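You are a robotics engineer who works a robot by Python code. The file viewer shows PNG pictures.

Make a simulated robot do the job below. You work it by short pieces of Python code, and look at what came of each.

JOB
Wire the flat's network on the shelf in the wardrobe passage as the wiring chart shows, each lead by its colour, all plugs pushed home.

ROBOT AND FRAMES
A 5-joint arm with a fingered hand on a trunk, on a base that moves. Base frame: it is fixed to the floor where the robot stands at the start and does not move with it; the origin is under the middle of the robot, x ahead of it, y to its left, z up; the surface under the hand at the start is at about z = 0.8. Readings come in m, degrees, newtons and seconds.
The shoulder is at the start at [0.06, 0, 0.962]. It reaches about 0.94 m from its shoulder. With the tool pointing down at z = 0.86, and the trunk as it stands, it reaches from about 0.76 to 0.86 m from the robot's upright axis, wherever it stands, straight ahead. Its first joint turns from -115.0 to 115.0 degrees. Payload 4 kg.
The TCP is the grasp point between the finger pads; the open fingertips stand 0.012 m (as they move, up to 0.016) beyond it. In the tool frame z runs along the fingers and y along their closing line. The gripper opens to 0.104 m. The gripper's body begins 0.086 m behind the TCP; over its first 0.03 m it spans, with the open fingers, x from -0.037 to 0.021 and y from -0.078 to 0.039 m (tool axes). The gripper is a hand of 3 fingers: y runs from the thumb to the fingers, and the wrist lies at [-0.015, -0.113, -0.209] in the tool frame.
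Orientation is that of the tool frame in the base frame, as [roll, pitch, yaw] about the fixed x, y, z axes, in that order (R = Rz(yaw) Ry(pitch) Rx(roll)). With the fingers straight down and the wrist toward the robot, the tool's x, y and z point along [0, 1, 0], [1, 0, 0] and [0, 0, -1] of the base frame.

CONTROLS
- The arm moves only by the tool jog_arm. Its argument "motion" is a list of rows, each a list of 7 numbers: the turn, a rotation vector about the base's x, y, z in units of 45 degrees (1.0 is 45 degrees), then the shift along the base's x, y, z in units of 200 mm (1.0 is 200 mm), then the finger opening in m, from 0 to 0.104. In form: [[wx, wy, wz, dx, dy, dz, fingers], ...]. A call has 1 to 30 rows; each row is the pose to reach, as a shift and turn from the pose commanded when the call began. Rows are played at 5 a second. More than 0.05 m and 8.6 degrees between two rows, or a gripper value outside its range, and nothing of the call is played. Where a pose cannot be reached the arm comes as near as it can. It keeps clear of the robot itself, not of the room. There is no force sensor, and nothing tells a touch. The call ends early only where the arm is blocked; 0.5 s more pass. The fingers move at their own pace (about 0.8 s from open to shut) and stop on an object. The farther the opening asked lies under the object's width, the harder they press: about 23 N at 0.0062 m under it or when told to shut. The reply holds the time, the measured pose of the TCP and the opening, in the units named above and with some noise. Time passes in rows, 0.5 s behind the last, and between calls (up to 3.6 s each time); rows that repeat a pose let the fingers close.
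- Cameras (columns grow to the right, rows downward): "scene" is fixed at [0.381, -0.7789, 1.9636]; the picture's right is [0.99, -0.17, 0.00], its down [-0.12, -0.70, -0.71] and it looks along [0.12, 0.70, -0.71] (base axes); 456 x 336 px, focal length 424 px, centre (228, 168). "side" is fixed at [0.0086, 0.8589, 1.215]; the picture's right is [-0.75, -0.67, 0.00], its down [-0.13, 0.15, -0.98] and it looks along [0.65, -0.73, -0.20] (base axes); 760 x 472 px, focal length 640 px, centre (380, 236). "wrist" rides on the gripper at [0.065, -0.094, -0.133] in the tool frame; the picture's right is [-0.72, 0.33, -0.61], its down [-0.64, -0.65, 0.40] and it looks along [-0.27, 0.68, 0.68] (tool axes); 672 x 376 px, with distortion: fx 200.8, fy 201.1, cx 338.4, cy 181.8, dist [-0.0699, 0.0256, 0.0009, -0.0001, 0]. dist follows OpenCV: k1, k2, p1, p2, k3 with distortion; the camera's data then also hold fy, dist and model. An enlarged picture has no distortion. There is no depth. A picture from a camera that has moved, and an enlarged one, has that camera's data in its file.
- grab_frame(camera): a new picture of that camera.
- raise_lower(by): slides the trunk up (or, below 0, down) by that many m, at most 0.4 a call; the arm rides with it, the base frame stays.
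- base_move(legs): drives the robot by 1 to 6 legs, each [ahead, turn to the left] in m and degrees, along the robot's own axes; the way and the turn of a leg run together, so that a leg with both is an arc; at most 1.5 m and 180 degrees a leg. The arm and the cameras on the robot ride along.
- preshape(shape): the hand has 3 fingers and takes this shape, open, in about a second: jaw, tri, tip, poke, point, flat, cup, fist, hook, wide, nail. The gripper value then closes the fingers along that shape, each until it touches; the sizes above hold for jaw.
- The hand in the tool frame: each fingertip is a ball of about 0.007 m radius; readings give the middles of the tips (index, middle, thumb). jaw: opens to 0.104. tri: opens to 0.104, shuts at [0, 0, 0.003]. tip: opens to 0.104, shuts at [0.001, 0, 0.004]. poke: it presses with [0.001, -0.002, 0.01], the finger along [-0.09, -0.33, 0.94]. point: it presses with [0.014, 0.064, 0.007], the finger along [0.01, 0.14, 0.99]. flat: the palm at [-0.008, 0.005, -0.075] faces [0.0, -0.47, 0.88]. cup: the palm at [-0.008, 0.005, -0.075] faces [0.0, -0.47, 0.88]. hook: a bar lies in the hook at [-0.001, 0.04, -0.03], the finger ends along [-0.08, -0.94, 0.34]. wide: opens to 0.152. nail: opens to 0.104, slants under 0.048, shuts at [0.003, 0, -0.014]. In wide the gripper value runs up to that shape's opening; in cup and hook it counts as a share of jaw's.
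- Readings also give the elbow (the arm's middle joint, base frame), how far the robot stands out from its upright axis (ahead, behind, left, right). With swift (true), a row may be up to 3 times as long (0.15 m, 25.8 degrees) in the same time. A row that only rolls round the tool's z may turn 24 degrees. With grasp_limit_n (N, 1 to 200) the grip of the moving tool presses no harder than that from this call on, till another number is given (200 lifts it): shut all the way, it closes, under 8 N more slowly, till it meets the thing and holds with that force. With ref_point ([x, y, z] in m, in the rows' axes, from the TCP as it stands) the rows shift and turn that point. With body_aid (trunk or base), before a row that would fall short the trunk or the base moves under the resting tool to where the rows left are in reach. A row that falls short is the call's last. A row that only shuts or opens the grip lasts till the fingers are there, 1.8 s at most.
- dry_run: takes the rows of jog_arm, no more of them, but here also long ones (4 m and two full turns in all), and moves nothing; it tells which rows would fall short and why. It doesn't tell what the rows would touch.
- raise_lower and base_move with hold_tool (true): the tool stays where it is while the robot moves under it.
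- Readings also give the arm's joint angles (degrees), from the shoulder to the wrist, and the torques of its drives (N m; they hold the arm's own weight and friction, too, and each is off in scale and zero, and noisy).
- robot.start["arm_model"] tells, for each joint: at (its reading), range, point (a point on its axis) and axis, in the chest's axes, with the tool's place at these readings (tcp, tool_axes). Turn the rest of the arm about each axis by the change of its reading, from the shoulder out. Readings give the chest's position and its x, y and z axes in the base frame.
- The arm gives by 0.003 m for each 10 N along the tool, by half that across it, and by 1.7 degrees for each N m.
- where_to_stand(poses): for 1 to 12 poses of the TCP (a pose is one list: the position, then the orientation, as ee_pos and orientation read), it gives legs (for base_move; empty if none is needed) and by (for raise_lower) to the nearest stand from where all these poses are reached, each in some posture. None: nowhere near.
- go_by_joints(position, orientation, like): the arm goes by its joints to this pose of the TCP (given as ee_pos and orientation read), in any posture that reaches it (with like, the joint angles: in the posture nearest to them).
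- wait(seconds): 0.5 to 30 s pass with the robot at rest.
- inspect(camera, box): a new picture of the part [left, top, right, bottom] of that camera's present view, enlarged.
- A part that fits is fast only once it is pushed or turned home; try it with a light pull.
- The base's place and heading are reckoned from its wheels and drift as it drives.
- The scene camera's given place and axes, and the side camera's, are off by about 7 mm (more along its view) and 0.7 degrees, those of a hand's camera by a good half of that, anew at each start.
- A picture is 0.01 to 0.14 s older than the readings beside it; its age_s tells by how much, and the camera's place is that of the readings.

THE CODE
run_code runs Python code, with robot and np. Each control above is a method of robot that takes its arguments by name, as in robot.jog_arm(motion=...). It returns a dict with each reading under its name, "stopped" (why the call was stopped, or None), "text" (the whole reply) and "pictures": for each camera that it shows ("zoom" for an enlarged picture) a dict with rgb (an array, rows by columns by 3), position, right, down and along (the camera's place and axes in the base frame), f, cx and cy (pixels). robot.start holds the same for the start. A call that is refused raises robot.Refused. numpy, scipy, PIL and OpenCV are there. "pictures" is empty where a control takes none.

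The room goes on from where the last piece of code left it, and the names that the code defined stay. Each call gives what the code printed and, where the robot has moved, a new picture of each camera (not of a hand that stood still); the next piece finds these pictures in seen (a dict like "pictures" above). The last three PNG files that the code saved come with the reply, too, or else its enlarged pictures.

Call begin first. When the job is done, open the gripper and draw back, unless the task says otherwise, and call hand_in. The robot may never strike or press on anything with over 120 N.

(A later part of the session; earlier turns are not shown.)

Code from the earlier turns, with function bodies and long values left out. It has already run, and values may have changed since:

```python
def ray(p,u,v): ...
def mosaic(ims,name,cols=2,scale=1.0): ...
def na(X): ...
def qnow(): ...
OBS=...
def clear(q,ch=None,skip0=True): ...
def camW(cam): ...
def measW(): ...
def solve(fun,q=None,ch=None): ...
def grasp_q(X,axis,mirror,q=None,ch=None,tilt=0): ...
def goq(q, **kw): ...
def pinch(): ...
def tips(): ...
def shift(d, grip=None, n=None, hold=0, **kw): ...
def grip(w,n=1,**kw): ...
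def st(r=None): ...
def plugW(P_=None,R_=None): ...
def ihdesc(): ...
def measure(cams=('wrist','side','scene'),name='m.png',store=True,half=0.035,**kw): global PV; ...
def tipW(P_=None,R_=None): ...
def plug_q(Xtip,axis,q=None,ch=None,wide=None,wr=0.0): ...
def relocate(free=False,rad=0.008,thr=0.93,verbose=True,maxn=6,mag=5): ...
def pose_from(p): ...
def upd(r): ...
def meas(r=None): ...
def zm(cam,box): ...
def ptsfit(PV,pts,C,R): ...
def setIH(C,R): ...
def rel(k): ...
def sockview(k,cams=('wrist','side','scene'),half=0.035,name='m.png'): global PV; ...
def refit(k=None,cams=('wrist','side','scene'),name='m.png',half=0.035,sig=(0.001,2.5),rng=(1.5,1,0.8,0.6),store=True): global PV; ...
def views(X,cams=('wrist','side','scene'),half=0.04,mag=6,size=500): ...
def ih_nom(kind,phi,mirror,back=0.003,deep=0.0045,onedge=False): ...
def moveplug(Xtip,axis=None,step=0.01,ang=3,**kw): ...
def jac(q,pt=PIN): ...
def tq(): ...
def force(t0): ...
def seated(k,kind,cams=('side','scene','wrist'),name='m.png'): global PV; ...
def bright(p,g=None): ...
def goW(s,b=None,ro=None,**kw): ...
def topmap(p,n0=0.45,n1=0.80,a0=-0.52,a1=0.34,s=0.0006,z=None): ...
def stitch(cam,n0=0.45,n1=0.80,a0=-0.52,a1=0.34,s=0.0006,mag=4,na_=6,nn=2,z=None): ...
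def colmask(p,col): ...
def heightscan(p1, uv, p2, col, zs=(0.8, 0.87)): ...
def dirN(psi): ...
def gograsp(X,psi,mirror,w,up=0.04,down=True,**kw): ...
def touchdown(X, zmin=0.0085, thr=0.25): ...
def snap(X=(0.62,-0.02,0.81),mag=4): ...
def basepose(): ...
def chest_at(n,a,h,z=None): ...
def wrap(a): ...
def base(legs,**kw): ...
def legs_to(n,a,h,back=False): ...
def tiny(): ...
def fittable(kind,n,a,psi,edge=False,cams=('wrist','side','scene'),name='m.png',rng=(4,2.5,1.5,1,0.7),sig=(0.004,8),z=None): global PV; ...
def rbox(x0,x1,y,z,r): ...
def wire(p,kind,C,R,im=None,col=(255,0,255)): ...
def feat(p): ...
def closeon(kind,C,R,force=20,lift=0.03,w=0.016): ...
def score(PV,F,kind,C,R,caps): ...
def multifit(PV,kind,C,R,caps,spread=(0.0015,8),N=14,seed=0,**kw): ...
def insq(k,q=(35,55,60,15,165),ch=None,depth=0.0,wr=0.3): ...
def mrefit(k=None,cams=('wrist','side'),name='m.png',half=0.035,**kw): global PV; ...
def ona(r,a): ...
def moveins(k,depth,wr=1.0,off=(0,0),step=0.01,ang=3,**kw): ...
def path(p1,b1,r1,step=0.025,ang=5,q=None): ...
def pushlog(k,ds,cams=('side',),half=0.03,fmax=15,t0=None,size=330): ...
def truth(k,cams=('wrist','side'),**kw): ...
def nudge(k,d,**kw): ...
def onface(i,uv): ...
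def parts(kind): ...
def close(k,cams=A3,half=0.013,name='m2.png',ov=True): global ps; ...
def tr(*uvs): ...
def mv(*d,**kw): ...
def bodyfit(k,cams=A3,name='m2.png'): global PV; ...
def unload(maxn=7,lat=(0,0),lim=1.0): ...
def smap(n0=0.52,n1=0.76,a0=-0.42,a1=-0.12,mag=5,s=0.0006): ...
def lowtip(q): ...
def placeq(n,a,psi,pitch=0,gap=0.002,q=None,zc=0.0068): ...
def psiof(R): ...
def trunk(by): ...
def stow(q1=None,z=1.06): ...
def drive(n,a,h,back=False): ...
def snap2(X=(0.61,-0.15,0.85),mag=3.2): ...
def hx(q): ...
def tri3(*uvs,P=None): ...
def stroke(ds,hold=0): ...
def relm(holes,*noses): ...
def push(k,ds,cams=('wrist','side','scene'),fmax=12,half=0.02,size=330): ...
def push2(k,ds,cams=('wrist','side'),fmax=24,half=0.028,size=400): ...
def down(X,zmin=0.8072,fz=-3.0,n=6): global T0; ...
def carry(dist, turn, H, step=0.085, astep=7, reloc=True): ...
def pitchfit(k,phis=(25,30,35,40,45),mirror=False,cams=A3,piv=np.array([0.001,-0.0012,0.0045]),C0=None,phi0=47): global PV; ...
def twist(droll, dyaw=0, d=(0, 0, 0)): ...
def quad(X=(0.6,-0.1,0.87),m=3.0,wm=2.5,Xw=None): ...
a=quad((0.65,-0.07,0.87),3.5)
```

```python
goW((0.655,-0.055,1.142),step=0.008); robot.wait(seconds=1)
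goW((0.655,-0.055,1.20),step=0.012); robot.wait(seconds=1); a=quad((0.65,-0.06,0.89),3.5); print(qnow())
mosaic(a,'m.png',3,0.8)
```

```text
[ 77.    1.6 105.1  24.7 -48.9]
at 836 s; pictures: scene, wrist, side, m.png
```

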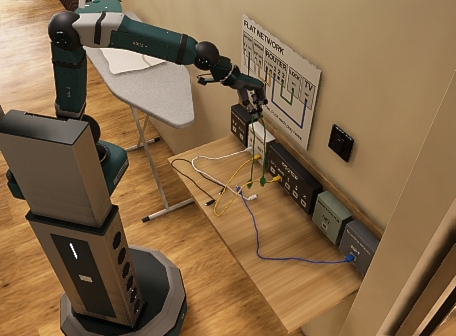

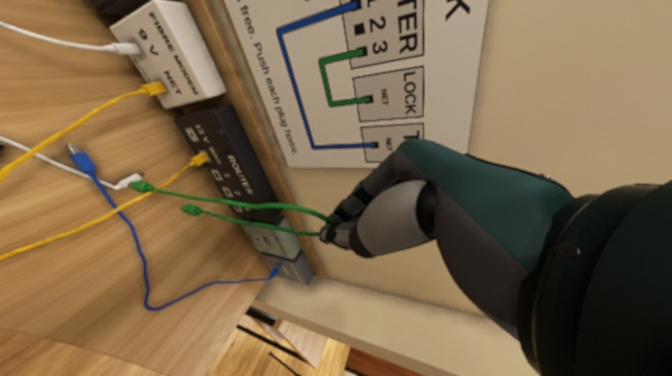

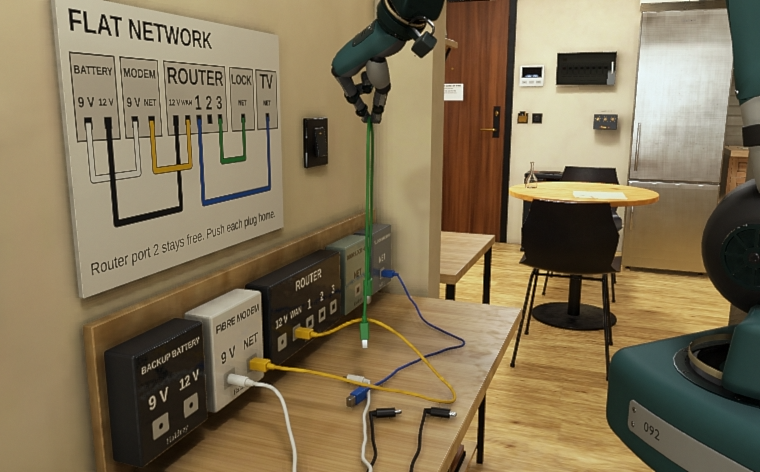

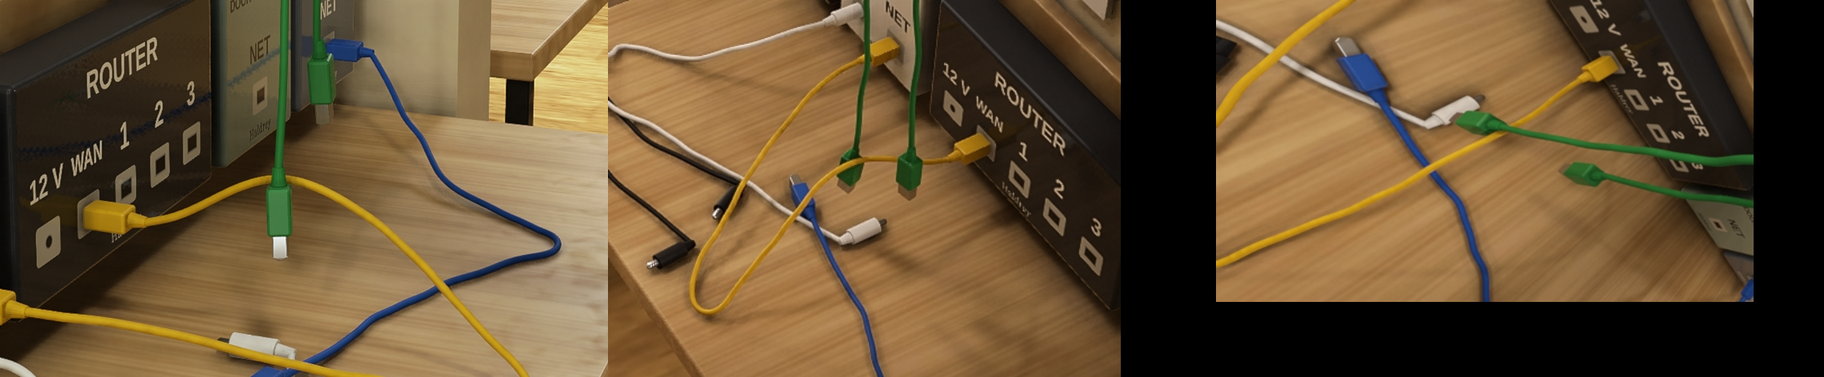

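```python
goW((0.665,0.005,1.20),step=0.012); robot.wait(seconds=1); a=quad((0.65,-0.02,0.89),3.5); print(qnow())
mosaic(a,'m.png',3,0.8)
```

```text
[ 71.3  -2.3 109.4  24.  -49.3]
at 842 s; pictures: scene, wrist, side, m.png
```

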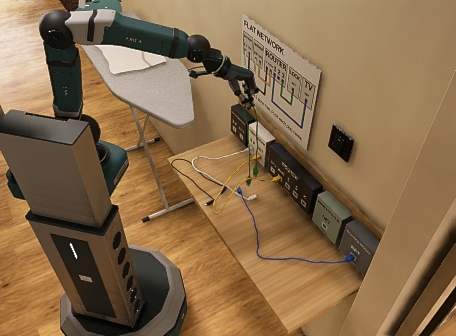

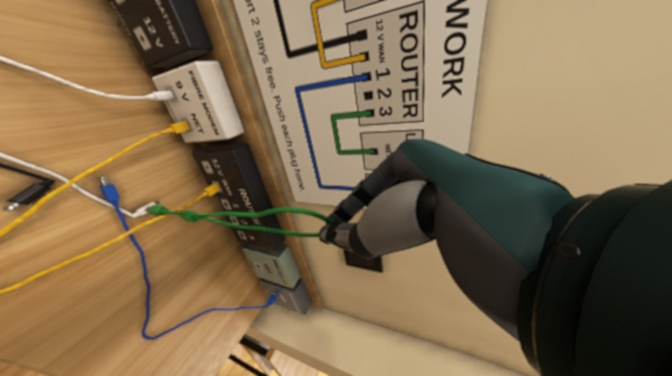

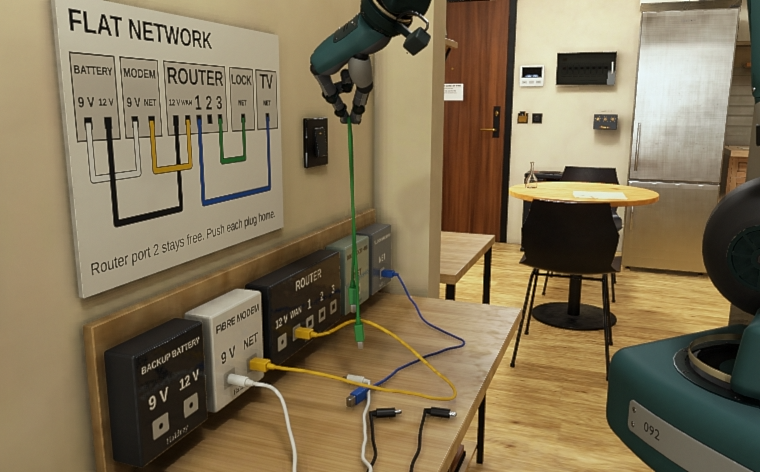

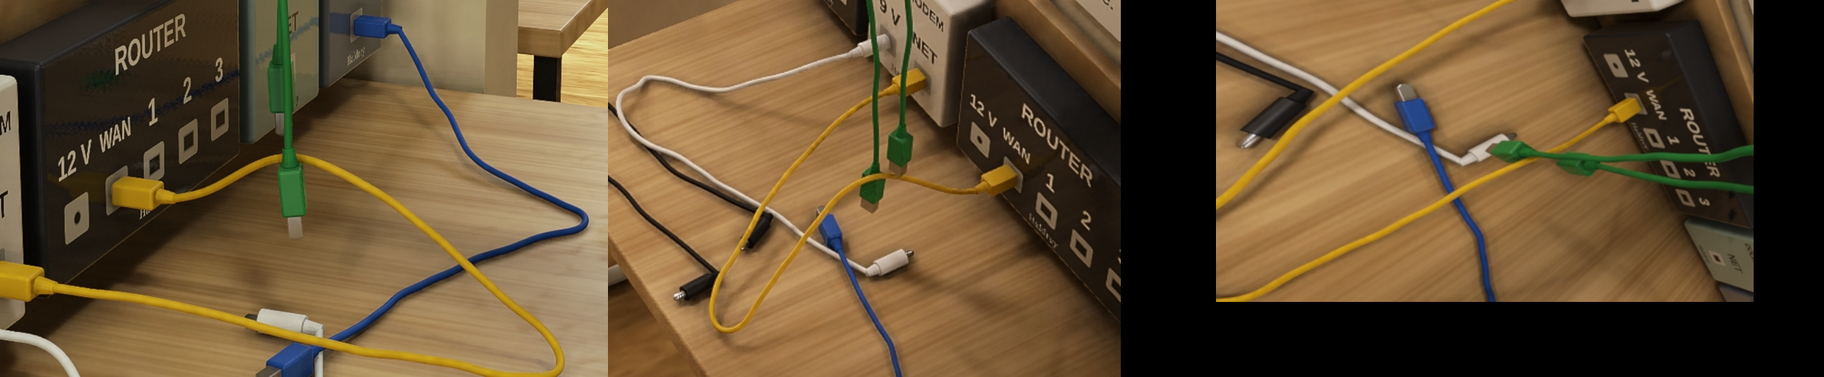

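```python
goW((0.685,0.04,1.19),step=0.012); robot.wait(seconds=1); a=quad((0.65,0.0,0.89),3.5); print(qnow(),clear(qnow()))
mosaic(a,'m.png',3,0.8)
```

```text
[ 66.8  -1.1 109.8  22.5 -49.1] (np.float64(0.1031), 'h4', 'wall')
at 846 s; pictures: scene, wrist, side, m.png
```

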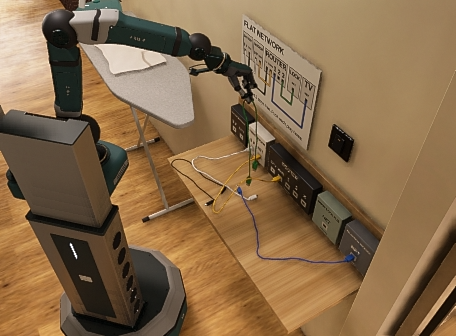

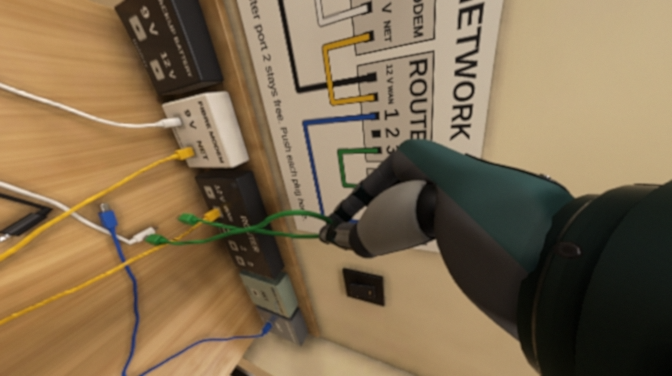

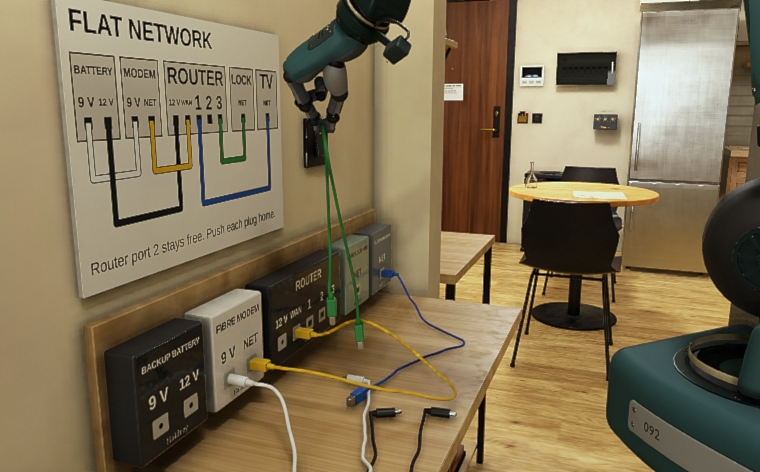

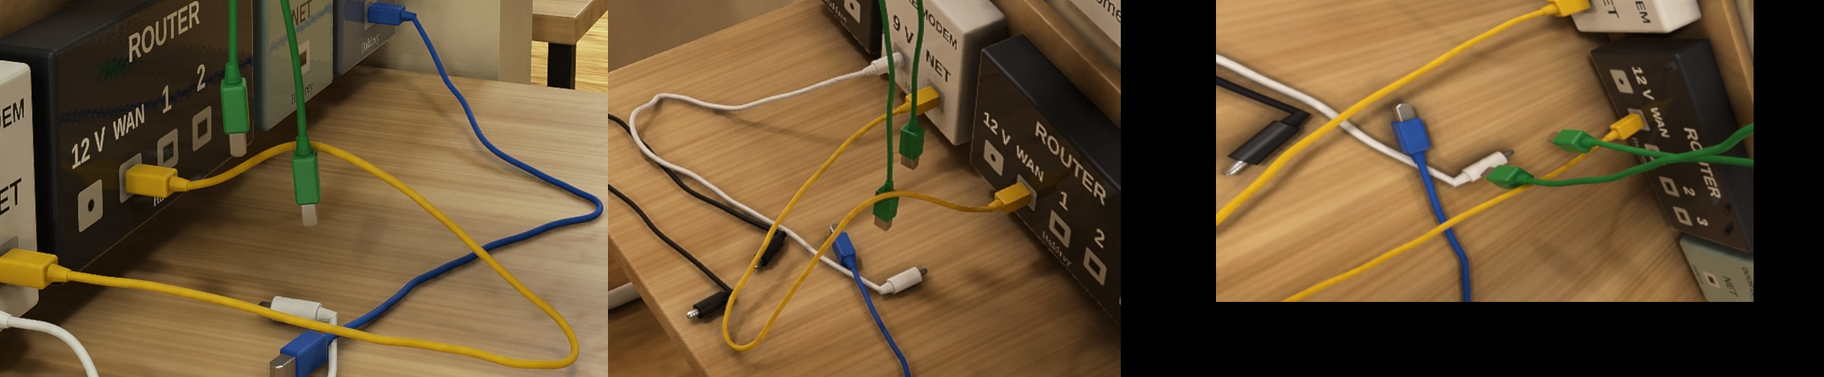

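```python
goW((0.69,0.03,1.135),step=0.012); robot.wait(seconds=1); a=quad((0.66,0.0,0.87),3.5); print(qnow(),clear(qnow()))
mosaic(a,'m.png',3,0.8)
```

```text
[ 67.4   2.7 114.9  13.6 -49.2] (np.float64(0.0991), 'h4', 'wall')
at 853 s; pictures: scene, wrist, side, m.png
```

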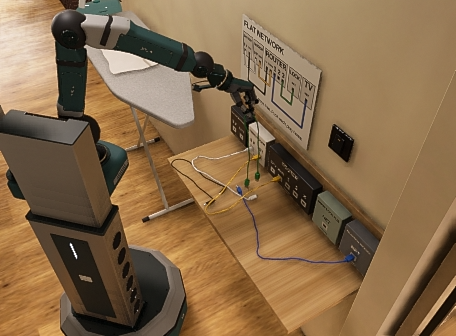

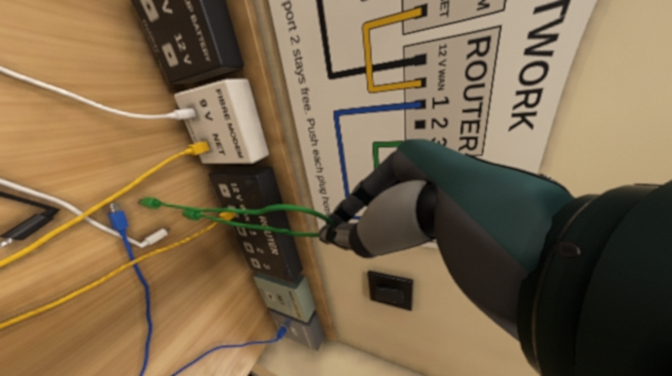

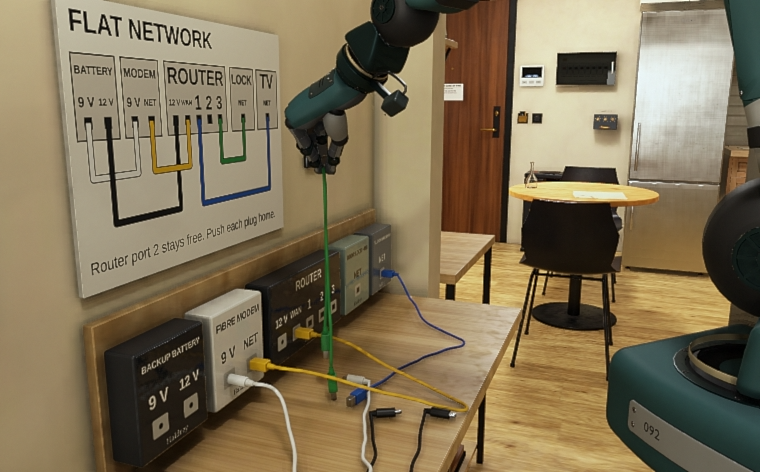

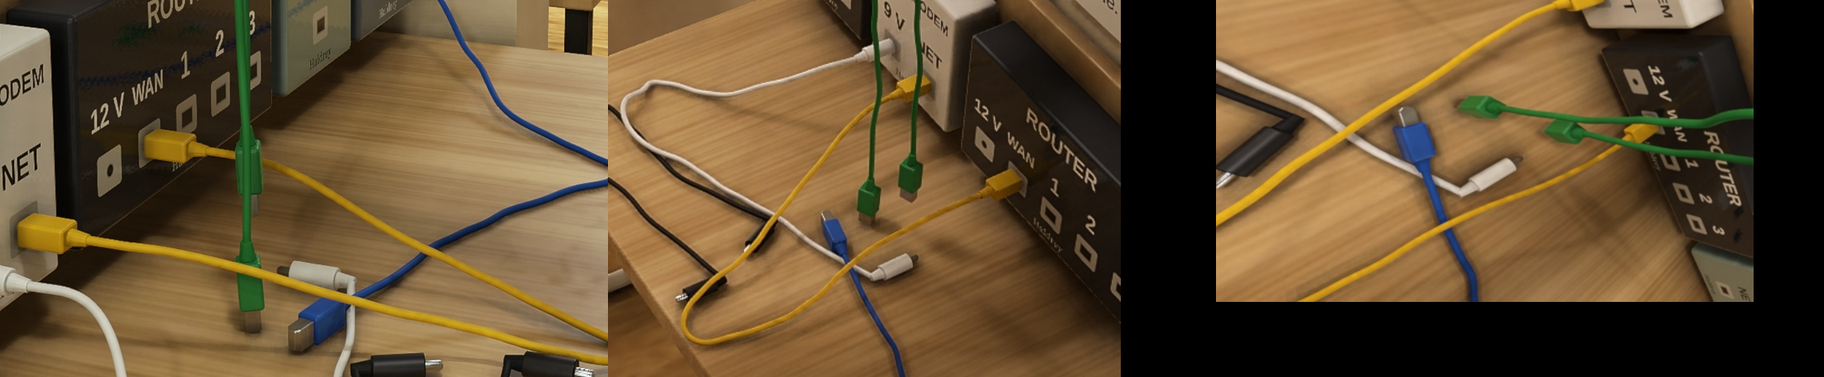

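```python
goW((0.68,0.02,1.225),step=0.012)
cs=camW('side'); cc=camW('scene')
for uv in[(303,118),(327,119),(304,166),(327,163)]:
    o,d=ray(cs,*uv); t=(0.822-na(o)[0])/na(d)[0]; print(np.round(na(o+t*d),3))
print(OBS)
goW((0.66,-0.12,1.225),step=0.015); goW((0.66,-0.27,1.20),step=0.015); robot.wait(seconds=2)
print(qnow(),clear(qnow()))
a=quad((0.66,-0.27,0.89),5,4,Xw=(0.66,-0.27,0.89)); mosaic(a,'m.png',3,0.8)
```

```text
[ 0.822 -0.176  1.194]
[ 0.822 -0.27   1.19 ]
[ 0.822 -0.175  1.113]
[ 0.822 -0.267  1.11 ]
{'shelf': ([0.487, -0.505, 0.772], [0.85, 0.32, 0.799]), 'dev': ([0.7756, -0.5, 0.81], [0.85, 0.31, 0.95]), 'board': ([0.812, -0.51, 0.79], [0.85, 0.325, 0.975]), 'wall': ([0.828, -0.6, 0], [1.0, 3, 3]), 'pillar': ([0.695, -0.64, 0], [1, -0.525, 3]), 'iron': ([0.44, 0.4, 0.0], [0.85, 1.9, 0.92]), 'jamb': ([-1, -0.7, 0], [-0.26, -0.52, 3]), 'wardrobe': ([-1, -0.6, 0], [-0.5, 3, 3]), 'rack': ([0.68, -1.3, 0], [1.1, -0.66, 2])}
[ 92.5  26.5  71.8  33.  -49.2] (np.float64(0.1071), 'h4', 'wall')
at 864 s; pictures: scene, wrist, side, m.png
```

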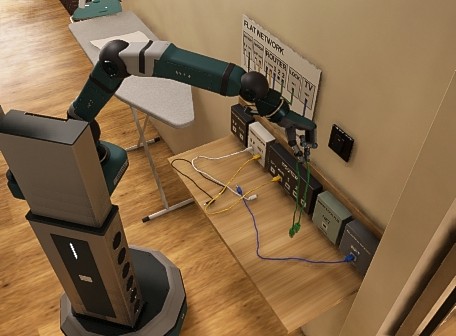

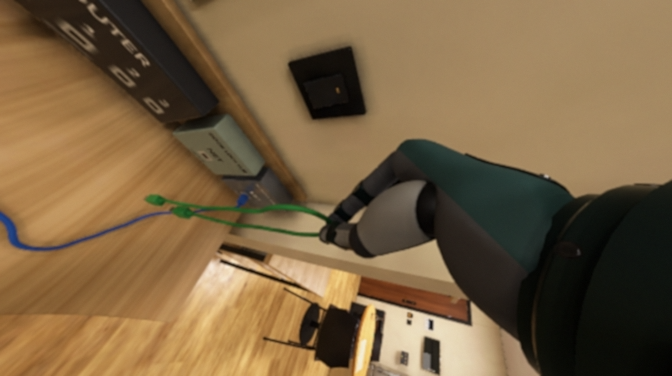

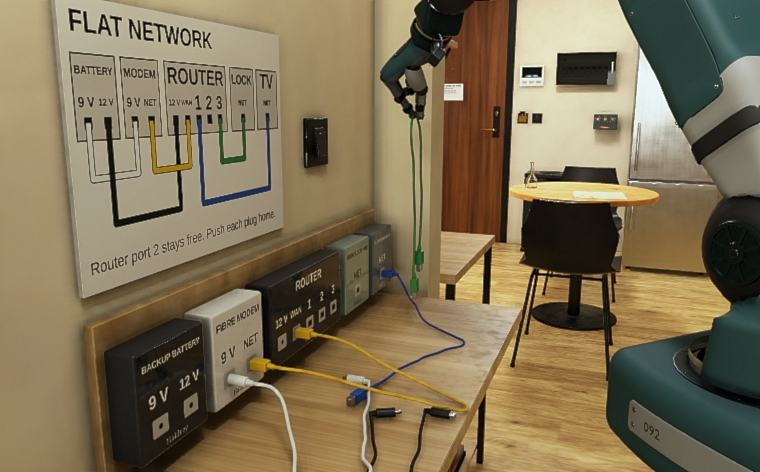

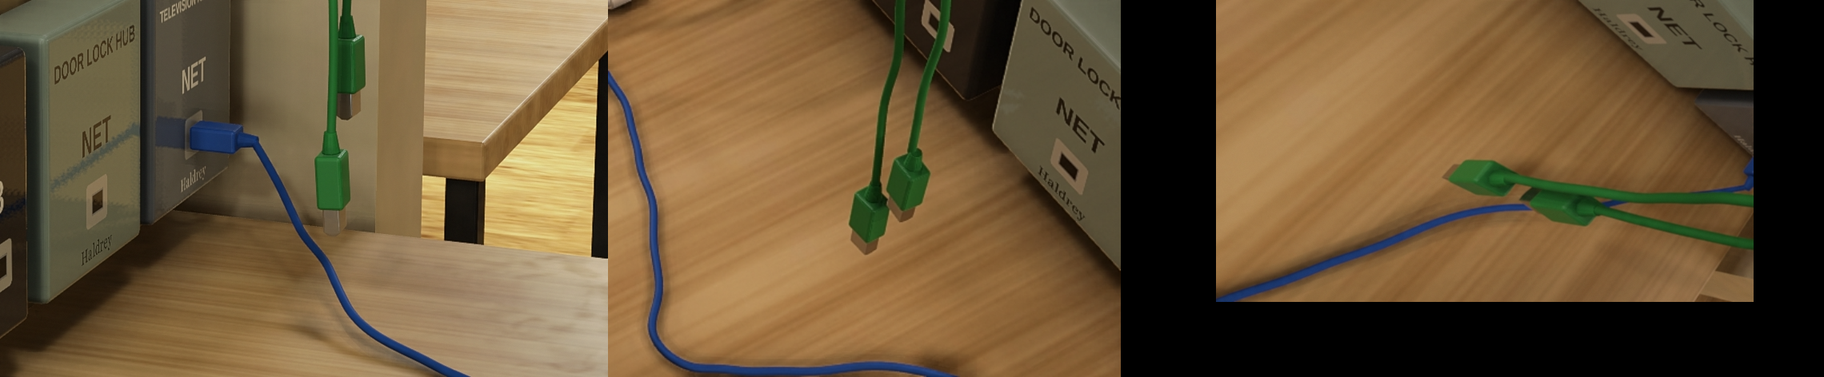

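```python
OBS['switch']=([0.805,-0.28,1.10],[0.85,-0.165,1.20])
print(na(camW('side')['position']),na(camW('scene')['position']))
goW((0.71,-0.235,1.16),step=0.012); print(clear(qnow())); robot.wait(seconds=3)
goW((0.71,-0.235,1.138),step=0.006); robot.wait(seconds=0.5)
a=quad((0.70,-0.24,0.84),6,5,Xw=(0.70,-0.24,0.83))
goW((0.69,-0.238,1.128),step=0.006); robot.wait(seconds=0.5)
b=quad((0.70,-0.24,0.84),6,5,Xw=(0.70,-0.24,0.83)); mosaic(a+b,'m.png',3,0.8); st()
```

```text
[0.312  0.8051 1.2174] [ 0.0765 -0.8728  1.9667]
(np.float64(0.0417), 'h4', 'switch')
pinch [ 0.6905 -0.2406  1.1231] w 0.0 tips [[1.4, 4.3, 4.1], [0.9, -9.5, 3.9]] tq [ -0.06 -12.46  -9.93  -0.89  -0.06]
at 878 s; pictures: scene, wrist, side, m.png
```

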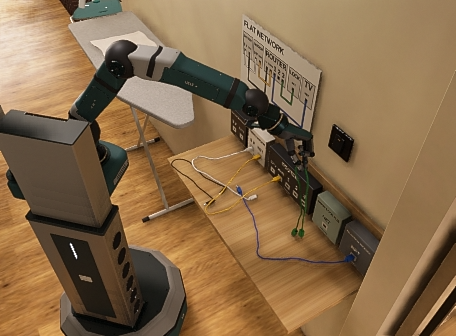

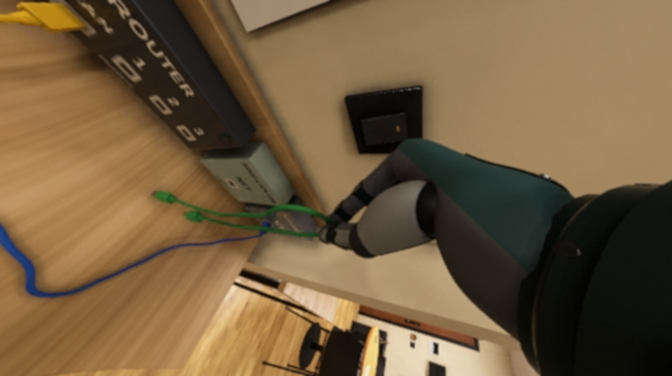

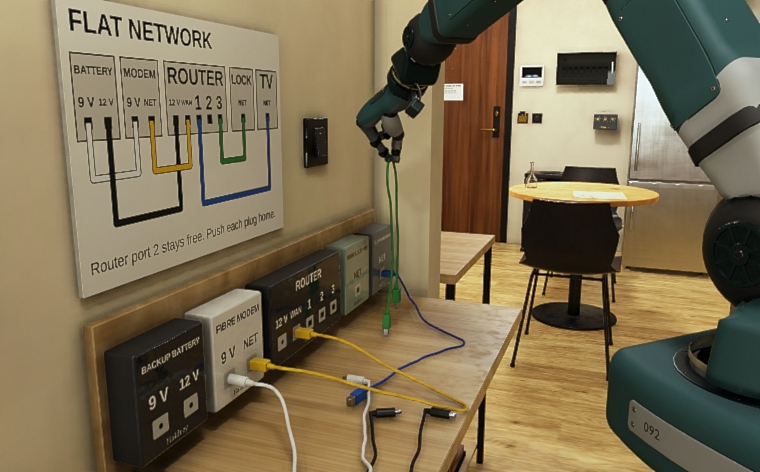

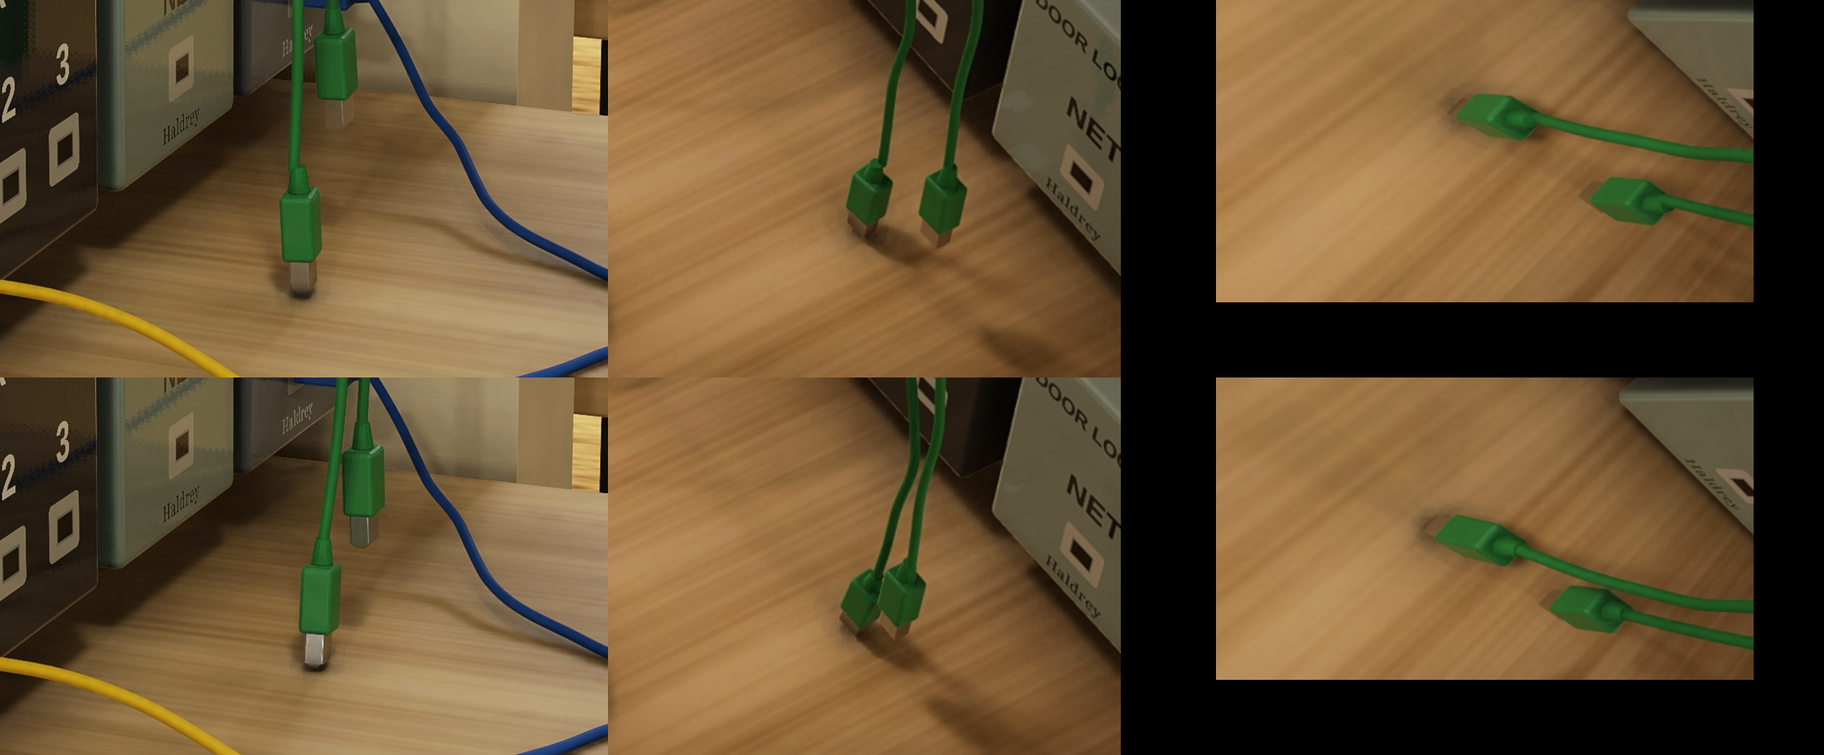

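```python
goW((0.65,-0.245,1.12),step=0.008); robot.wait(seconds=0.5)
a=quad((0.69,-0.25,0.84),6,5,Xw=(0.69,-0.25,0.83))
goW((0.63,-0.26,1.105),step=0.008); robot.wait(seconds=0.5)
b=quad((0.69,-0.25,0.84),6,5,Xw=(0.69,-0.25,0.83)); mosaic(a+b,'m.png',3,0.8); st()
```

```text
pinch [ 0.6274 -0.2631  1.1028] w 0.0 tips [[1.4, 4.3, 4.1], [0.9, -9.5, 3.9]] tq [ -0.29 -11.69  -9.84  -0.81   0.05]
at 885 s; pictures: scene, wrist, side, m.png
```

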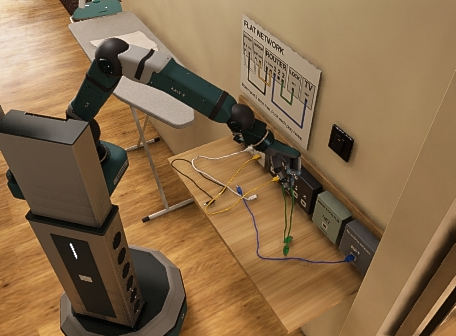

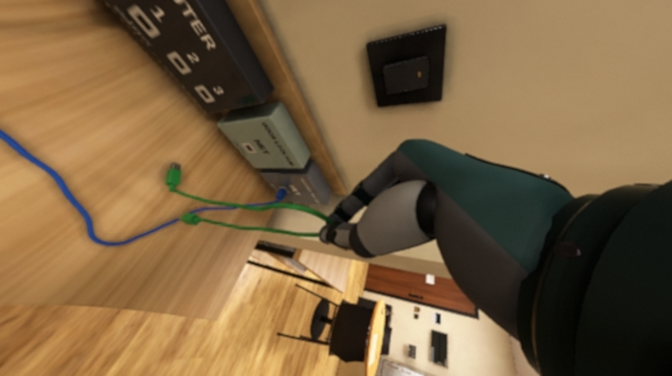

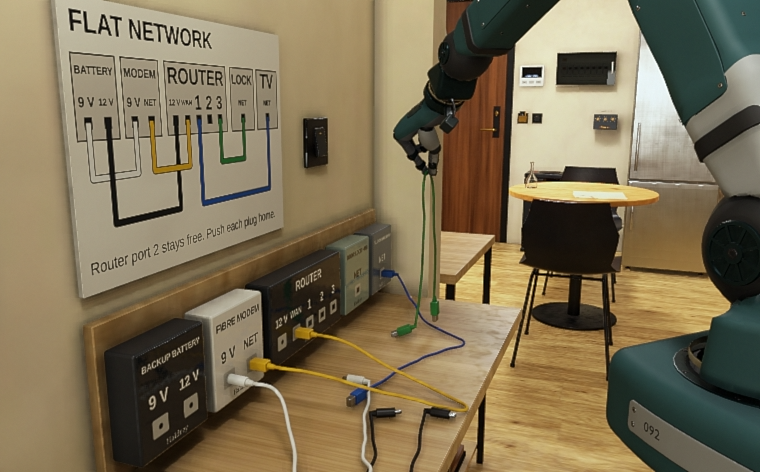

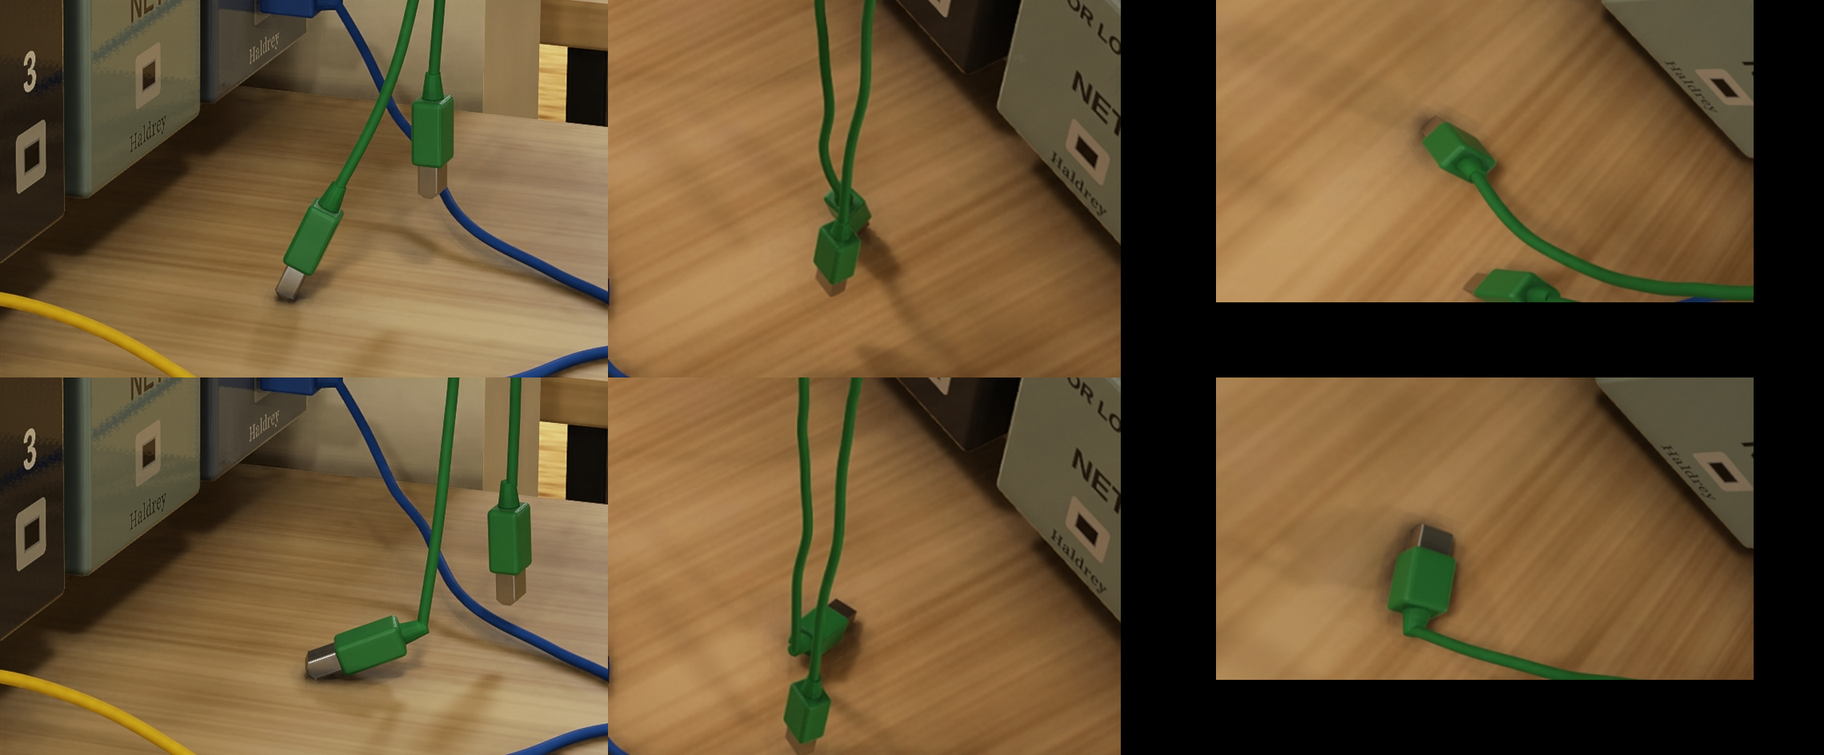

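```python
goW((0.632,-0.262,1.099),step=0.004)
goW((0.672,-0.272,1.099),step=0.008); robot.wait(seconds=1.5)
a=quad((0.66,-0.26,0.83),6,5,Xw=(0.66,-0.26,0.82))
goW((0.672,-0.272,1.09),step=0.004); robot.wait(seconds=0.5)
b=quad((0.66,-0.26,0.83),6,5,Xw=(0.66,-0.26,0.82)); mosaic(a+b,'m.png',3,0.8); st()
```

```text
pinch [ 0.6723 -0.2754  1.088 ] w 0.0 tips [[1.4, 4.3, 4.1], [0.9, -9.5, 3.9]] tq [ -0.36 -12.91  -9.24  -1.02   0.  ]
at 894 s; pictures: scene, wrist, side, m.png
```

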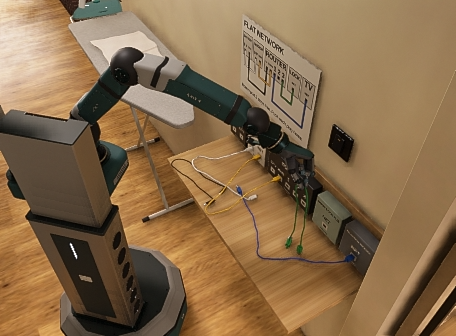

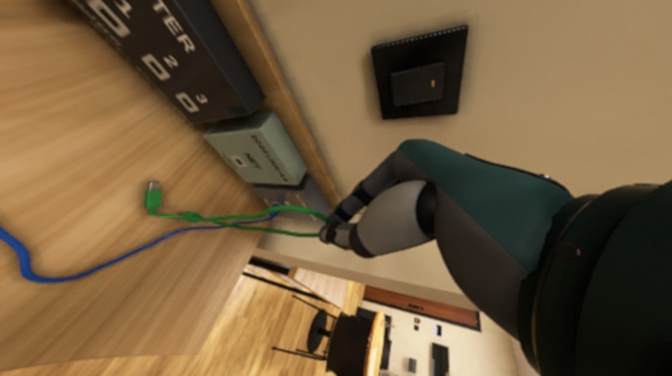

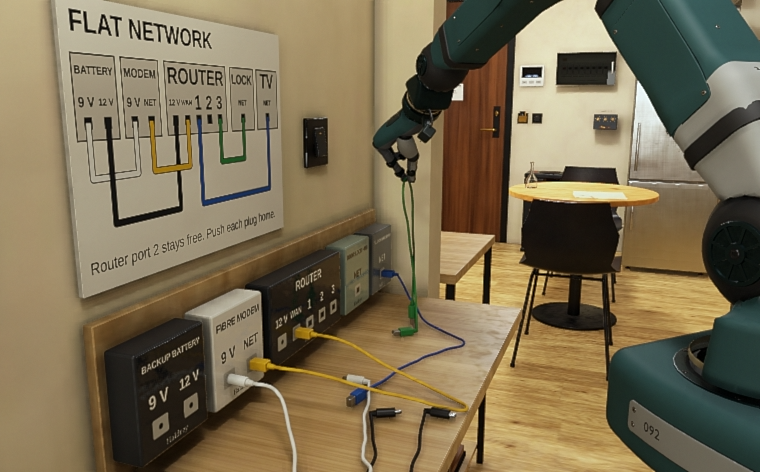

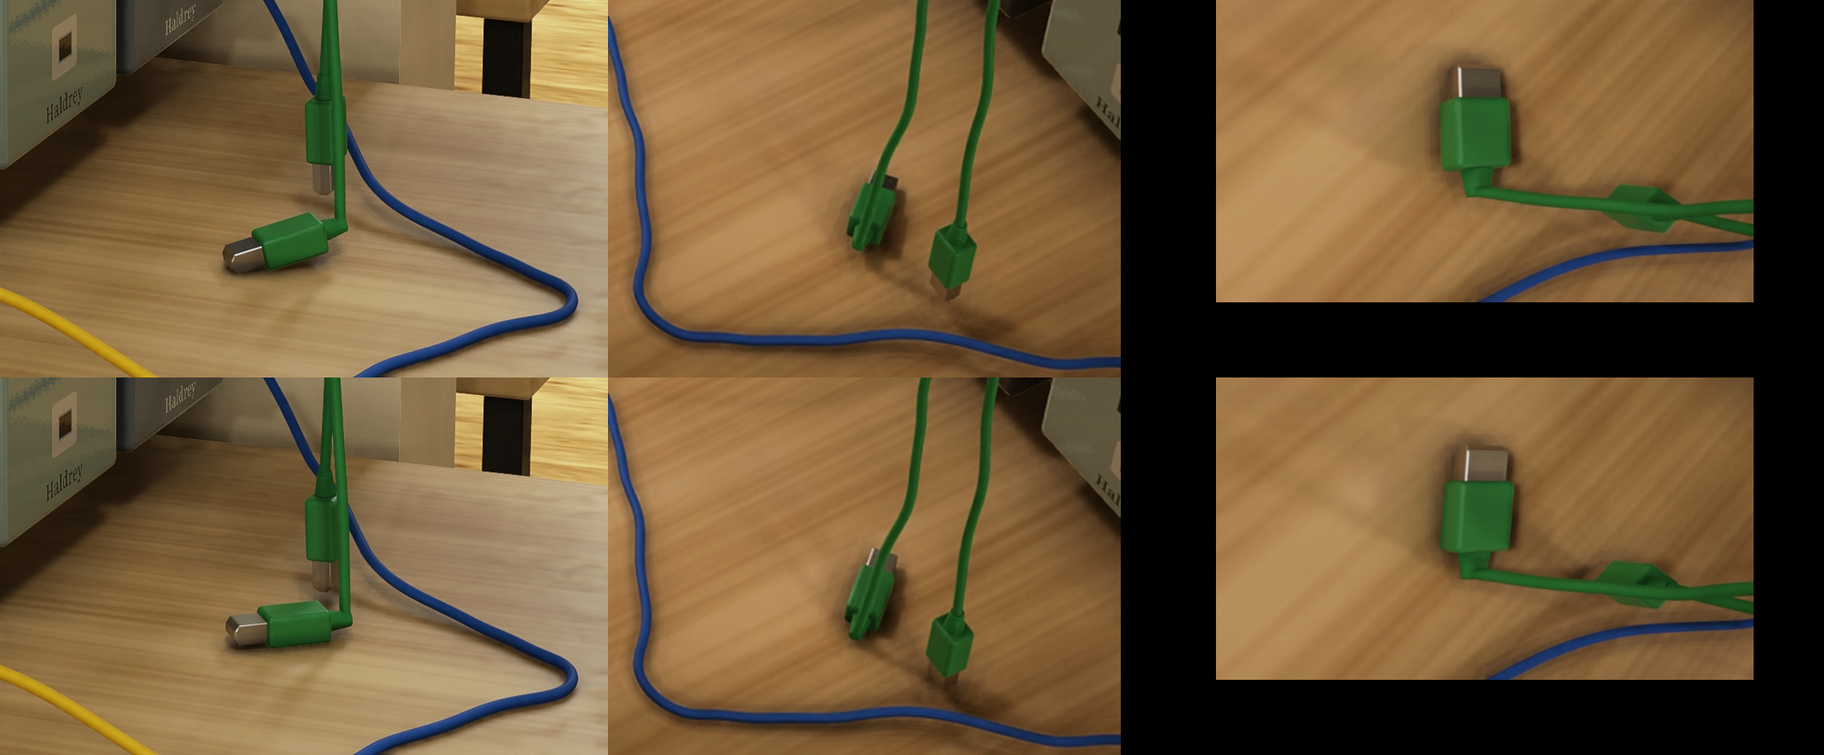

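```python
goW((0.672,-0.272,1.087),step=0.004)
goW((0.62,-0.272,1.078),step=0.008); robot.wait(seconds=0.5)
a=quad((0.65,-0.26,0.83),6,5,Xw=(0.65,-0.26,0.82))
goW((0.585,-0.265,1.05),step=0.008); robot.wait(seconds=0.5)
b=quad((0.65,-0.26,0.83),6,5,Xw=(0.65,-0.26,0.82)); mosaic(a+b,'m.png',3,0.8); st()
```

```text
pinch [ 0.5853 -0.2684  1.0462] w 0.0 tips [[1.4, 4.3, 4.1], [0.9, -9.5, 3.9]] tq [  0.04 -11.46  -9.22  -0.83  -0.05]
at 900 s; pictures: scene, wrist, side, m.png
```

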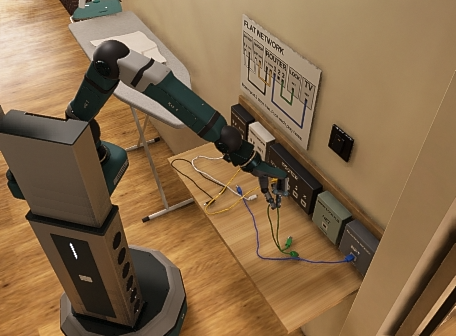

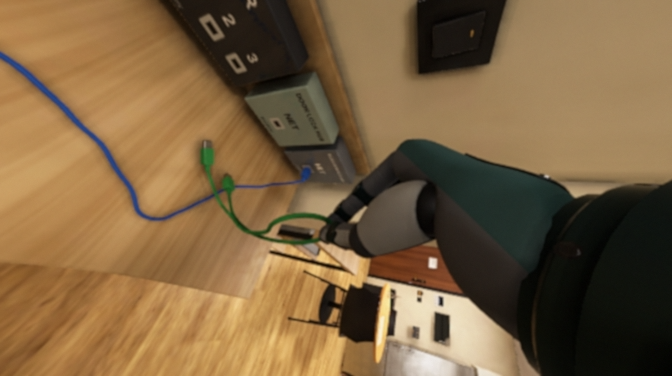

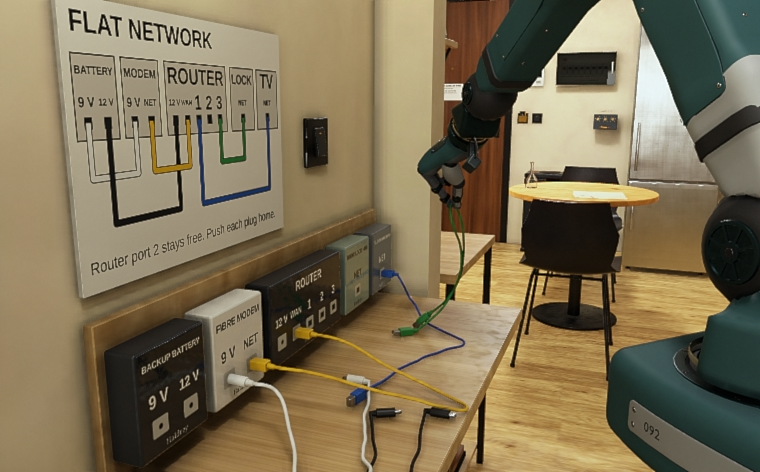

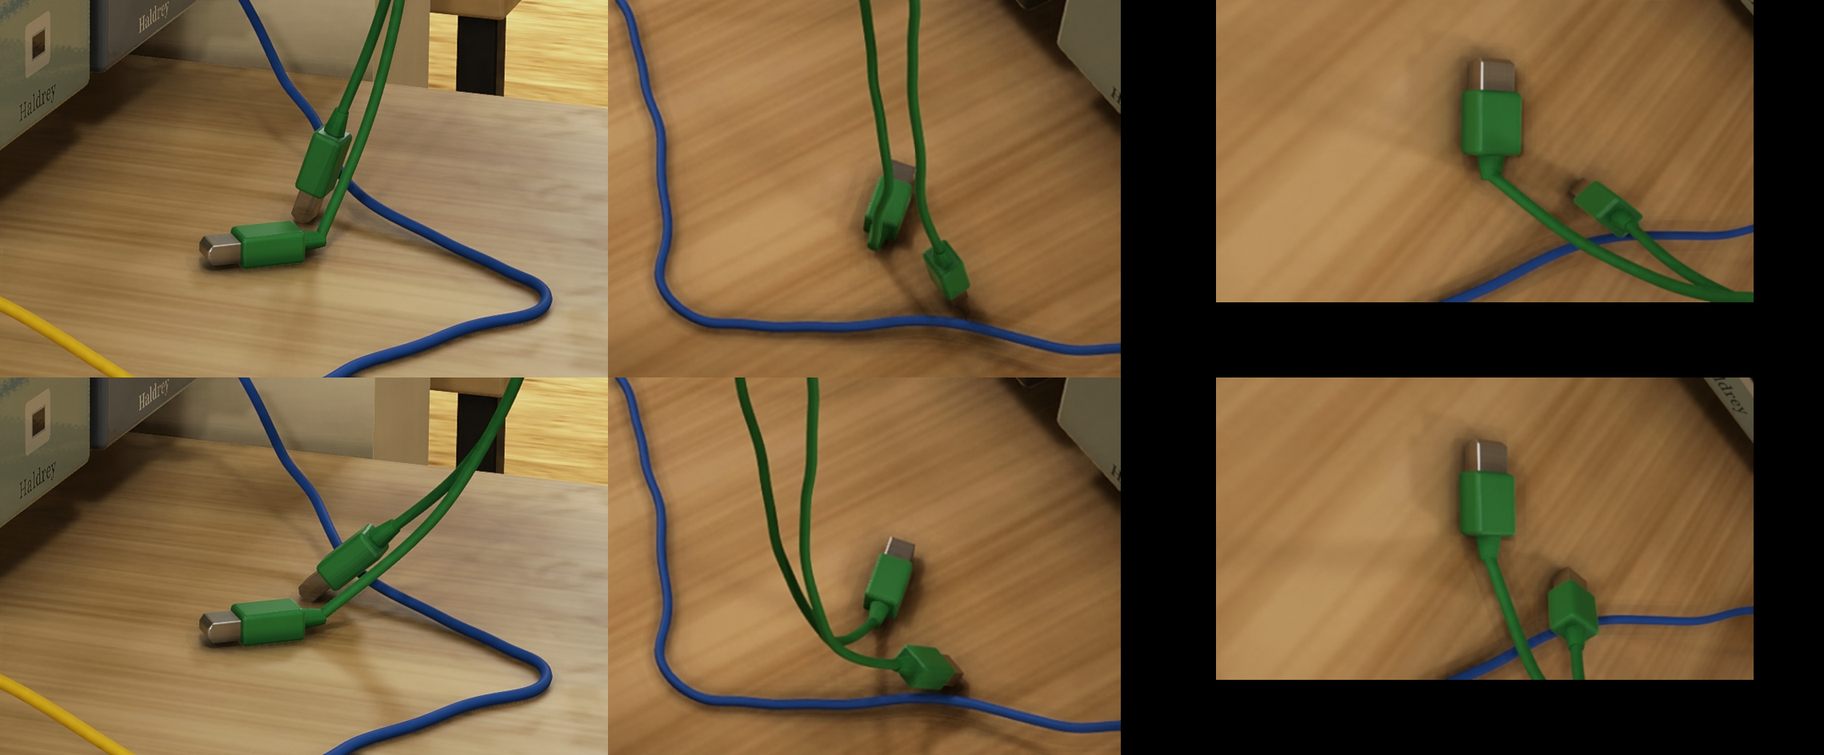

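```python
goW((0.565,-0.255,1.0),step=0.008); robot.wait(seconds=0.5)
a=quad((0.60,-0.26,0.85),4,3,Xw=(0.62,-0.26,0.82))
goW((0.53,-0.24,0.95),step=0.008); robot.wait(seconds=0.5)
b=quad((0.60,-0.26,0.85),4,3,Xw=(0.62,-0.26,0.82)); mosaic(a+b,'m.png',3,0.8); st()
```

```text
pinch [ 0.5284 -0.2433  0.9463] w 0.0 tips [[1.4, 4.3, 4.1], [0.9, -9.5, 3.9]] tq [ -0.05 -10.78  -7.19  -0.93  -0.04]
at 904 s; pictures: scene, wrist, side, m.png
```

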